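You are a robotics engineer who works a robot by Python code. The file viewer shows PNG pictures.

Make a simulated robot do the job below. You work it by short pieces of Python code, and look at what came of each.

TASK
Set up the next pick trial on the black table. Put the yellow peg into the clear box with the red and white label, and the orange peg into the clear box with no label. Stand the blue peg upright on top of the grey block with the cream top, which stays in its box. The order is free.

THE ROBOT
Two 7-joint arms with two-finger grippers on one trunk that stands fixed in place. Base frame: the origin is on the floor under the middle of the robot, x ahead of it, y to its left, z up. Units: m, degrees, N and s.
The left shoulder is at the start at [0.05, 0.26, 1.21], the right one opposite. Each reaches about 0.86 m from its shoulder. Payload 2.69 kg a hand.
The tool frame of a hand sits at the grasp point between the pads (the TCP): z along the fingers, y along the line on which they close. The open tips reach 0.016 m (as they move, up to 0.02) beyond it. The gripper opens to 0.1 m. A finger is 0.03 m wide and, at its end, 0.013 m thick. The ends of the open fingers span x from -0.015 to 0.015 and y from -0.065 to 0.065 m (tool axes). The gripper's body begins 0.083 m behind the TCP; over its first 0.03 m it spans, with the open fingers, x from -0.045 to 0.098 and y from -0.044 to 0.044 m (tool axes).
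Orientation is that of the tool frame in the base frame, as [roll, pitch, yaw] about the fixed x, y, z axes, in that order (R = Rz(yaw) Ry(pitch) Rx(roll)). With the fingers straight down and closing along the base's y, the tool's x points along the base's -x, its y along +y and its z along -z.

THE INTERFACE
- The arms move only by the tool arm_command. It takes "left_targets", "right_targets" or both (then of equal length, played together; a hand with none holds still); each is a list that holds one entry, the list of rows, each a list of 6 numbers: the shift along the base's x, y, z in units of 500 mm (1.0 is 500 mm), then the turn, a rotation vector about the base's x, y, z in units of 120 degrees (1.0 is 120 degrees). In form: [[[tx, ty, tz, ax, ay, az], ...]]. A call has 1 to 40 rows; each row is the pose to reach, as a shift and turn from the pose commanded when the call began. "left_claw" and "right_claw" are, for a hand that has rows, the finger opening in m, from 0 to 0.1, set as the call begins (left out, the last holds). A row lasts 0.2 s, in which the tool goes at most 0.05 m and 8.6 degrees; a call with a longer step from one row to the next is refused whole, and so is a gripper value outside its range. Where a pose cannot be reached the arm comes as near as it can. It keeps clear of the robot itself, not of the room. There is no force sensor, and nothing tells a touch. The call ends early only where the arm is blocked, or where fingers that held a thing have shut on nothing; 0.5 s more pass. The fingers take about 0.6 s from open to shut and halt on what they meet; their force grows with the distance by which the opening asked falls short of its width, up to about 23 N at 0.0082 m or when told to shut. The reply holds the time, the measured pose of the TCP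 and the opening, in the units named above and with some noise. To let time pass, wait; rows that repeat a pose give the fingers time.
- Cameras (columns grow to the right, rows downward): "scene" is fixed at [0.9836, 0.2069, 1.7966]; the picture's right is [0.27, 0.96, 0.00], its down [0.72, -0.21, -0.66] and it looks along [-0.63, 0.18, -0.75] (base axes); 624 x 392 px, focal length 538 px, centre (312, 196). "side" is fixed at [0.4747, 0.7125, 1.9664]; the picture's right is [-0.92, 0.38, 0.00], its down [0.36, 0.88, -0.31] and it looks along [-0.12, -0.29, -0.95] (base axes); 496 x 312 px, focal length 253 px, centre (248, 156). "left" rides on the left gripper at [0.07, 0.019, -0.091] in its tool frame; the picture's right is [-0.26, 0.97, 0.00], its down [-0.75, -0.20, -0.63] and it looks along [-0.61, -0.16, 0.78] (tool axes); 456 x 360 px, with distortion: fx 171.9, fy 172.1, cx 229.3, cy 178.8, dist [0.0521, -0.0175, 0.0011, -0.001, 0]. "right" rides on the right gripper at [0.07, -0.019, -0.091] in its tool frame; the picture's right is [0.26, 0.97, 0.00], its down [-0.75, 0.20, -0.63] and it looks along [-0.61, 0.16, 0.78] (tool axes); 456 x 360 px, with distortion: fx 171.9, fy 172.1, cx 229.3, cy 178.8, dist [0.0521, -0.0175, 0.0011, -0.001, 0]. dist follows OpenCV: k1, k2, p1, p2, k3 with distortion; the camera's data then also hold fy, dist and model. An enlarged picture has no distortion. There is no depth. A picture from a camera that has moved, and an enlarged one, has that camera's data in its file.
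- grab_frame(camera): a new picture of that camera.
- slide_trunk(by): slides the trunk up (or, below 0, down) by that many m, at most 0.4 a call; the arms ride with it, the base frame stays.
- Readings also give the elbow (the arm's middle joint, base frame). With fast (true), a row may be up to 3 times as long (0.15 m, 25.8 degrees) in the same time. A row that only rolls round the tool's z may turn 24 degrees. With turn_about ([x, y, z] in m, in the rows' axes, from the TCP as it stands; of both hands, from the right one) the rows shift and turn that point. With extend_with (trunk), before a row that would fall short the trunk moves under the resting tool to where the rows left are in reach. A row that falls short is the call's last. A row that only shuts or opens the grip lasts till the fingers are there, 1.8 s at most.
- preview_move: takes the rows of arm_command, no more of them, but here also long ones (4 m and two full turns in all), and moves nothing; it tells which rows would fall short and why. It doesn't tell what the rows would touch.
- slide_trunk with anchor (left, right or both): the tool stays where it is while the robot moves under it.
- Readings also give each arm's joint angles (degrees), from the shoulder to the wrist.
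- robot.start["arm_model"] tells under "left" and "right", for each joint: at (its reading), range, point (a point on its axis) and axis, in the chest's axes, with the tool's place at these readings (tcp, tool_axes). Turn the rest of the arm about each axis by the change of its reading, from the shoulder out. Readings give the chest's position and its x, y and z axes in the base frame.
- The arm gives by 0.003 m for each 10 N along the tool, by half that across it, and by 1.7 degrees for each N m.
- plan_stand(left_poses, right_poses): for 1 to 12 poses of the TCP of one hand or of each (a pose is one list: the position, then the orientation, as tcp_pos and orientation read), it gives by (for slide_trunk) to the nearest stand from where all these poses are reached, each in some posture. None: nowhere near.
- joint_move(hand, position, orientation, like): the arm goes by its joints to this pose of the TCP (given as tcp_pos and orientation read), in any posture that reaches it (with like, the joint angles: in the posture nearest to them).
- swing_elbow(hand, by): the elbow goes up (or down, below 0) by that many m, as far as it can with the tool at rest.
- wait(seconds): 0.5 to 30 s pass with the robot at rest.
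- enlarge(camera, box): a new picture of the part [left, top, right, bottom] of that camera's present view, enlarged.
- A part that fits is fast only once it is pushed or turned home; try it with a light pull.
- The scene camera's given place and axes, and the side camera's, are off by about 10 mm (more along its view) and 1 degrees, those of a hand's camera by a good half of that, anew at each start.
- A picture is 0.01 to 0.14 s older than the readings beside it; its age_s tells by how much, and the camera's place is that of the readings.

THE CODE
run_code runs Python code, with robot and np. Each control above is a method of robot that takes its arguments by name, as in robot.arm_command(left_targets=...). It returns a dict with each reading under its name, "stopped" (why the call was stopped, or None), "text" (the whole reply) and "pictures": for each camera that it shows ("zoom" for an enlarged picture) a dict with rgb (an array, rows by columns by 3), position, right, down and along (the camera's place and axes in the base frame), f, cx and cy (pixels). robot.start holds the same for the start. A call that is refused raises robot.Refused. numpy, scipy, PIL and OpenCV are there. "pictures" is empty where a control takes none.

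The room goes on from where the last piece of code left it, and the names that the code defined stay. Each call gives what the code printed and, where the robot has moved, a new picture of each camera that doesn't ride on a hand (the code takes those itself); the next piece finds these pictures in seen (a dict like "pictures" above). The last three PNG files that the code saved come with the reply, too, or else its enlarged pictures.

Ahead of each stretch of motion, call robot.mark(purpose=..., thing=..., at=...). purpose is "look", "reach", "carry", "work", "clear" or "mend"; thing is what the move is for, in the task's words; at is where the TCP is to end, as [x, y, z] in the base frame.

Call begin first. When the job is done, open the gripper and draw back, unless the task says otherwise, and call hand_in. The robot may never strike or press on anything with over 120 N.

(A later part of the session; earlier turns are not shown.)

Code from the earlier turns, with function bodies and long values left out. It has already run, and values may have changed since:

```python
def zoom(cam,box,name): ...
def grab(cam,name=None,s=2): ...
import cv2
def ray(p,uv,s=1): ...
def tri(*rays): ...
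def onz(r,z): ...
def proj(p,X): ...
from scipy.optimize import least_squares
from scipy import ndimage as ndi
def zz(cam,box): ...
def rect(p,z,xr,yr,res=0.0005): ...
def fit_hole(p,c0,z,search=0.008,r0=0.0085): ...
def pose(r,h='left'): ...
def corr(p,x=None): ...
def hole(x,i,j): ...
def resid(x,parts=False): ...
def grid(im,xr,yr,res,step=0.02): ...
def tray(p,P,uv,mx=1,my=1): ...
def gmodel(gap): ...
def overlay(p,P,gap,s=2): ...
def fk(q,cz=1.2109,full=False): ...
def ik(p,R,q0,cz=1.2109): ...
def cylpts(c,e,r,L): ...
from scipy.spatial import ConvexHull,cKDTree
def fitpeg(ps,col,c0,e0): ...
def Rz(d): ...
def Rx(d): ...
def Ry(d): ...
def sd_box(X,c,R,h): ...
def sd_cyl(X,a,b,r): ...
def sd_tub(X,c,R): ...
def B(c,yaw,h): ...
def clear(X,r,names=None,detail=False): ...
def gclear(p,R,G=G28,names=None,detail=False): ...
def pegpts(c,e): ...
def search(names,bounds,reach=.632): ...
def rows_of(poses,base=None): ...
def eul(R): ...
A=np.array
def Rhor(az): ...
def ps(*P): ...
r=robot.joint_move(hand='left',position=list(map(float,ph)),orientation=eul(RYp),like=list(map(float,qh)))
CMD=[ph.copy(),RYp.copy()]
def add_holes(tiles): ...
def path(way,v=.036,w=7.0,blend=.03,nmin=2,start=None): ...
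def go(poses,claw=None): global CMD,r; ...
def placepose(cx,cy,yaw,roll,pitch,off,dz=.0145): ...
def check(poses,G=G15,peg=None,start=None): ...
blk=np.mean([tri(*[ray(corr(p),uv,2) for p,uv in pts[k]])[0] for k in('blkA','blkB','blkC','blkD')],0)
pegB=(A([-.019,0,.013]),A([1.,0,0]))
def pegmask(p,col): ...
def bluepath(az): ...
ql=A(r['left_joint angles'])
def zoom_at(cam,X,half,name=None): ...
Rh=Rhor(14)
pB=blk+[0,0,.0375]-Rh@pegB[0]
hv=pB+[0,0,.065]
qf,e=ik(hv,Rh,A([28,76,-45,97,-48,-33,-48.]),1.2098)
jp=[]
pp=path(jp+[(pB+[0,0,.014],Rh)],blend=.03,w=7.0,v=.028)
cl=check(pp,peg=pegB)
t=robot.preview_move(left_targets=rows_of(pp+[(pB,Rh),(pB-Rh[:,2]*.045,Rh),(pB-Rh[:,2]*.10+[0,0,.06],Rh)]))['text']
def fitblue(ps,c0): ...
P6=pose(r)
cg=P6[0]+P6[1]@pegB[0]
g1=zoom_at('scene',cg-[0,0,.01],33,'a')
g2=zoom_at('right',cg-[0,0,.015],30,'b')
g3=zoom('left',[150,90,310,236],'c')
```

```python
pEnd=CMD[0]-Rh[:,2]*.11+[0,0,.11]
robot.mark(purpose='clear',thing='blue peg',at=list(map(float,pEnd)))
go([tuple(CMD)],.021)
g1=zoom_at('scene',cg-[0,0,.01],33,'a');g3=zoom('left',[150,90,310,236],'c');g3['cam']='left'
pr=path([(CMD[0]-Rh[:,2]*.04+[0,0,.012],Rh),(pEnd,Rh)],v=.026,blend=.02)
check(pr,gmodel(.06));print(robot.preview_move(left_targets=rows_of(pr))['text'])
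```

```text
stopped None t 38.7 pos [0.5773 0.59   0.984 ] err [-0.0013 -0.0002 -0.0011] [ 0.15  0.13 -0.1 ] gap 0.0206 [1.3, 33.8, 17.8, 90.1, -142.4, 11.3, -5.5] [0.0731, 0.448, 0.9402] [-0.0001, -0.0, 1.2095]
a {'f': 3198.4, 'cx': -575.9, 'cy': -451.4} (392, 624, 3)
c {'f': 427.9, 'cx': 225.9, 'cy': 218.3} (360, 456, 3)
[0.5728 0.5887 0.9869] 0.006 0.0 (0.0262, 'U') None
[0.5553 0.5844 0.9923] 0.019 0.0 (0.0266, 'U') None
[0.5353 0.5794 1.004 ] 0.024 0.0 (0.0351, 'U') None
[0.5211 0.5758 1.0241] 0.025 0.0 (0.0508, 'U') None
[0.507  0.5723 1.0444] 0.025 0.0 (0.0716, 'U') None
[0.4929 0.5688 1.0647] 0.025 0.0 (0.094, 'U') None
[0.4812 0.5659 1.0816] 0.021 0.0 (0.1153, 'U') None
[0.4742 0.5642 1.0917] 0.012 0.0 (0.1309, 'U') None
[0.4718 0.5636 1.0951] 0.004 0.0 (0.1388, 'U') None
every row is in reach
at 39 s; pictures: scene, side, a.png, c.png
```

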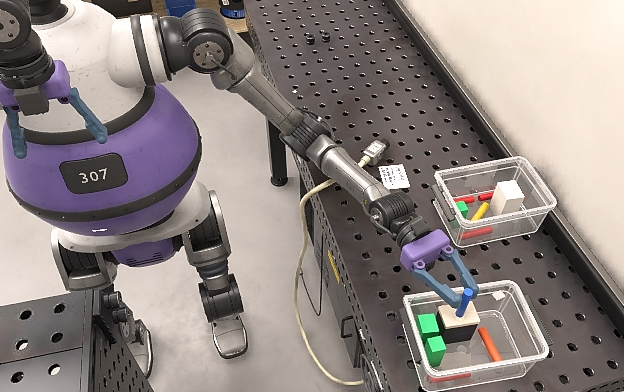

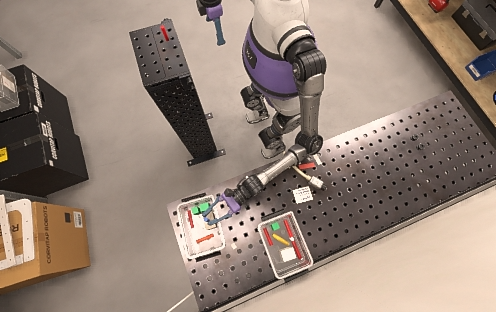

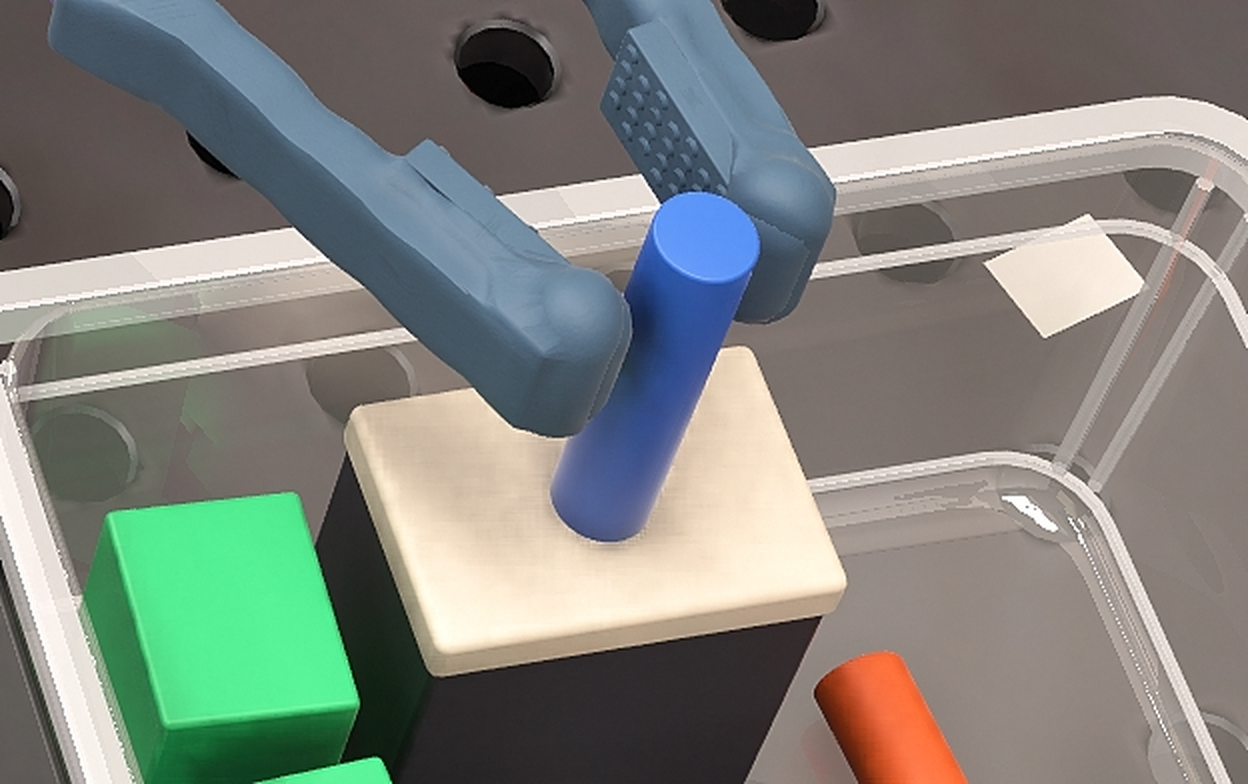

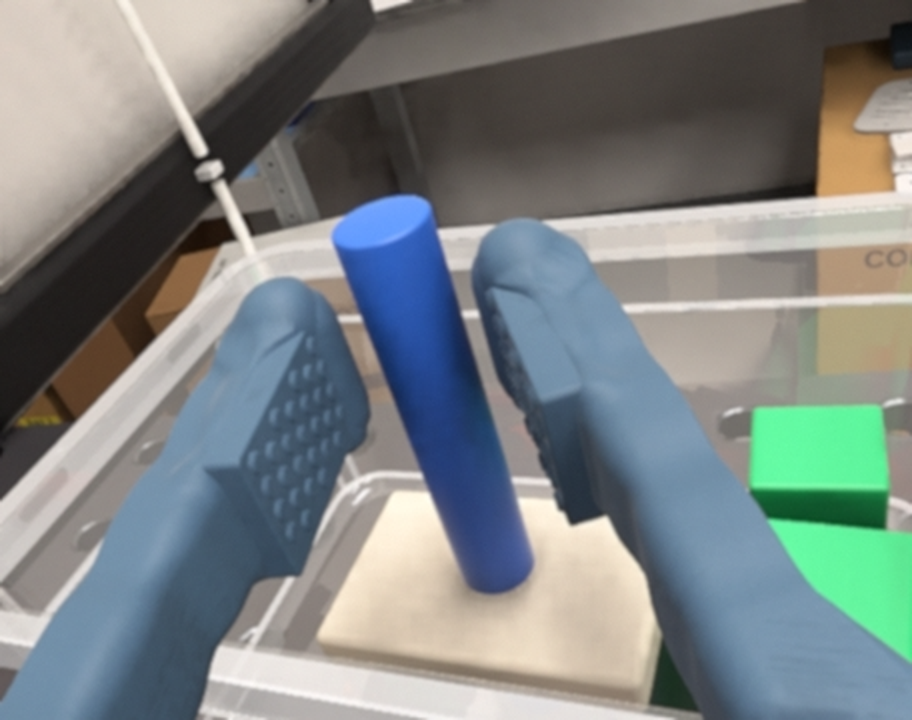

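```python
go(pr,.1)
h1=zoom('scene',[390,260,565,392],'a');h2=zoom('scene',[420,145,570,255],'b');h3=zoom('side',[170,170,330,290],'c')
```

```text
stopped None t 41.0 pos [0.4722 0.5635 1.0953] err [ 0.0004 -0.0001  0.0002] [0. 0. 0.] gap 0.0997 [-12.9, 31.0, 37.3, 120.4, -142.9, 32.2, 1.8] [0.0049, 0.4427, 0.9347] [-0.0001, -0.0001, 1.2098]
a {'f': 1599.2, 'cx': -179.5, 'cy': -190.1} (392, 624, 3)
b {'f': 1919.0, 'cx': -340.1, 'cy': 181.7} (392, 624, 3)
c {'f': 657.1, 'cx': 242.8, 'cy': -36.4} (312, 496, 3)
at 41 s; pictures: scene, side, a.png, b.png, c.png
```

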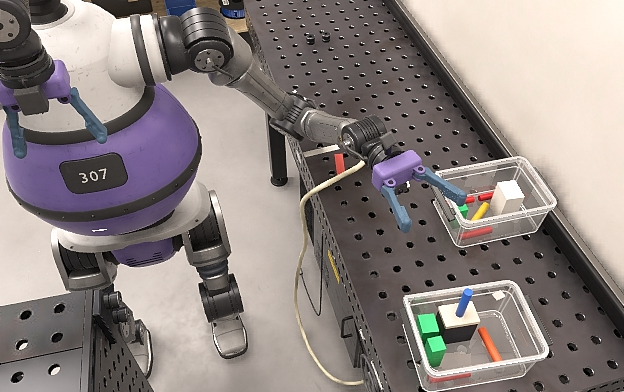

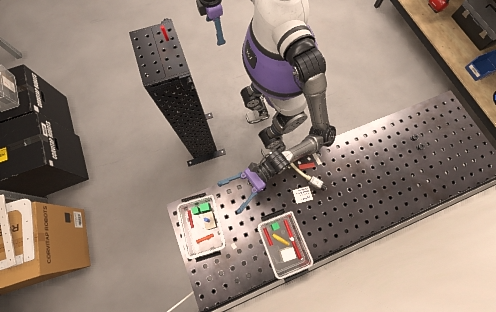

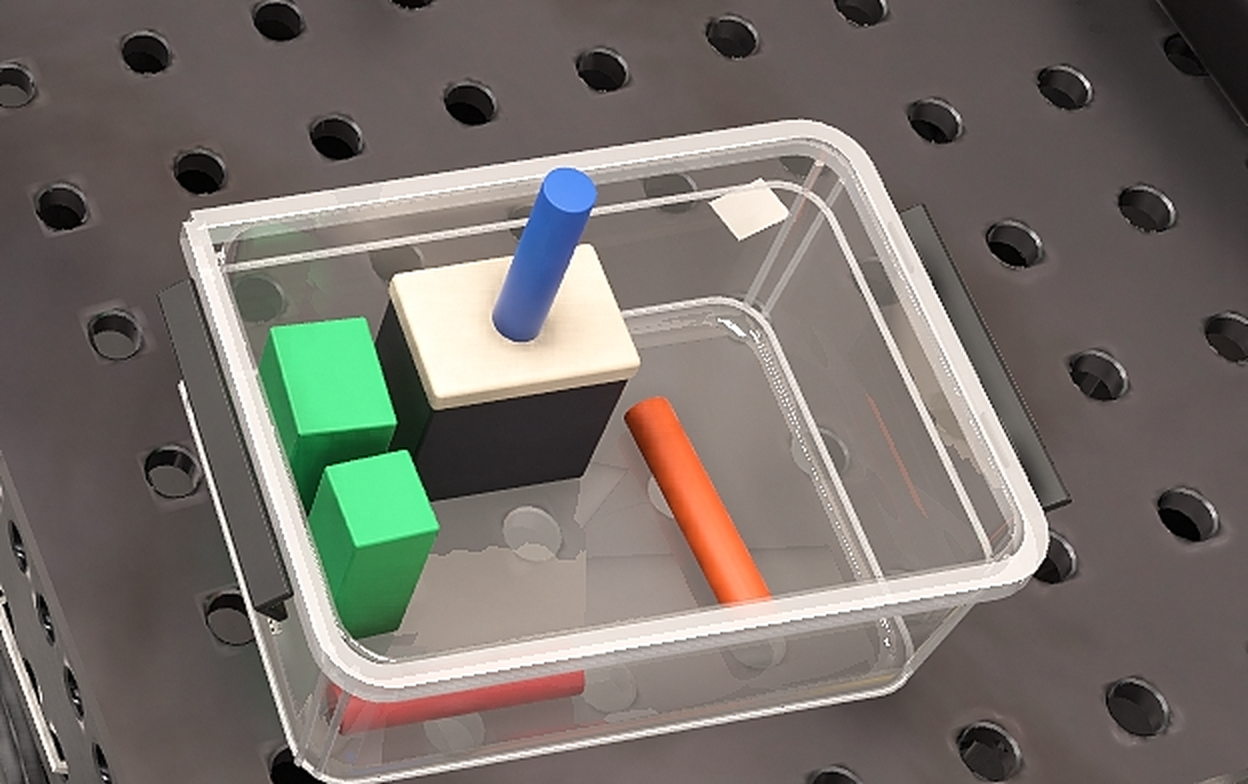

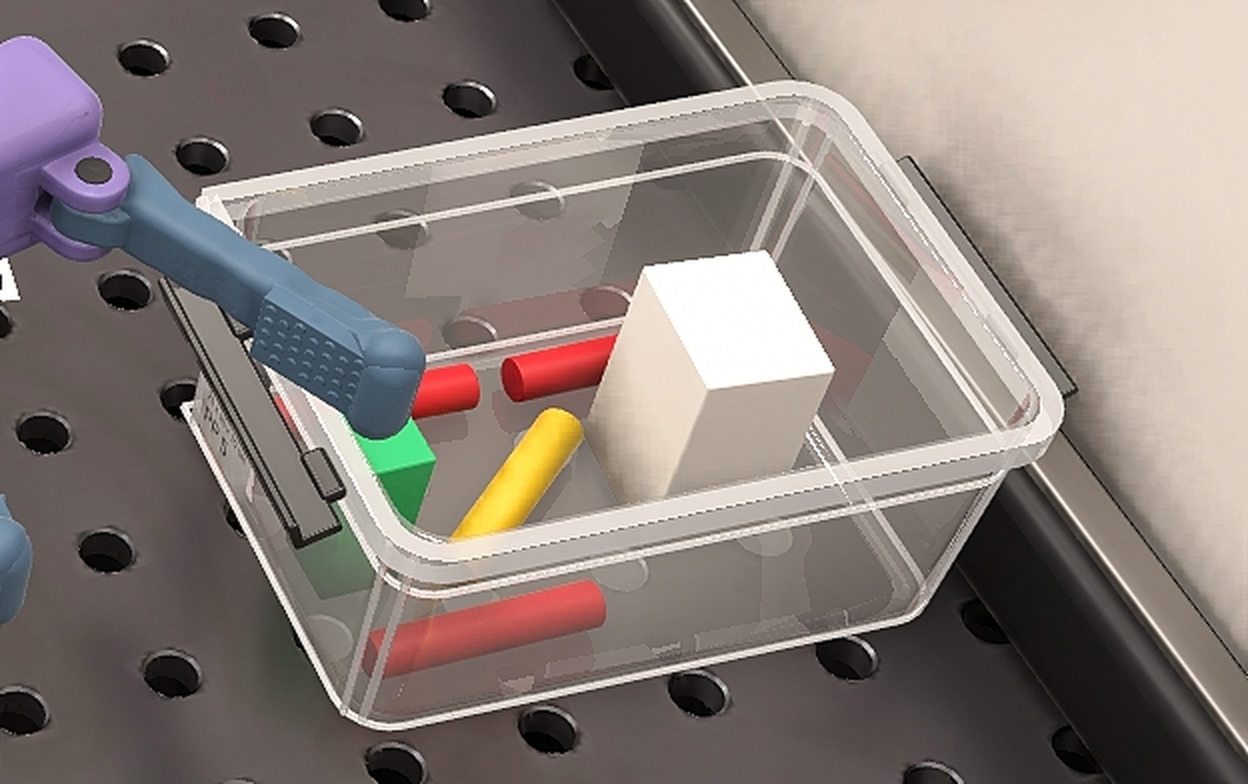

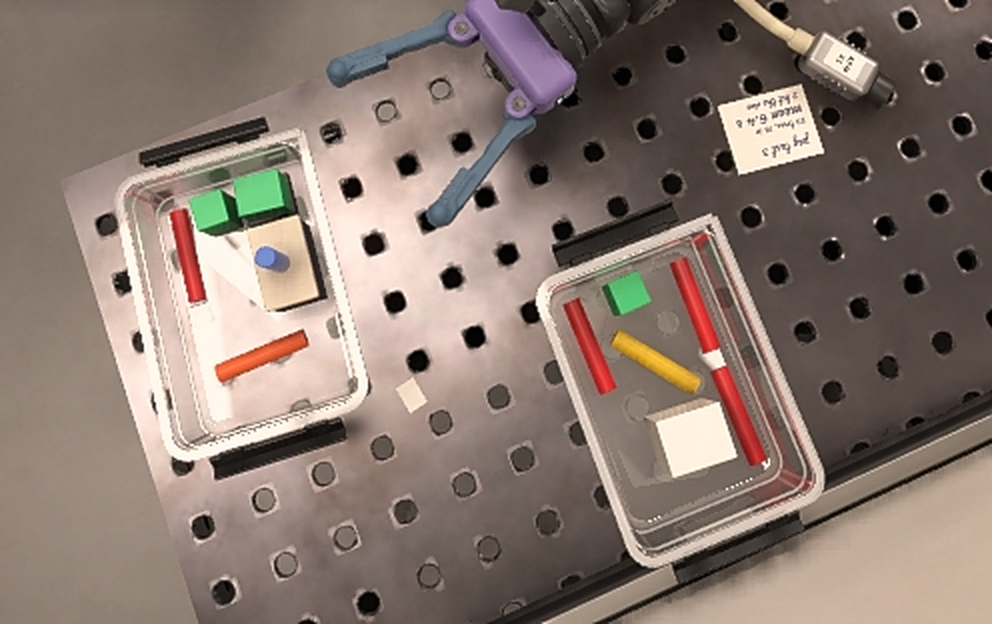

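Request:
hand_in()

```text
Handed in.
```

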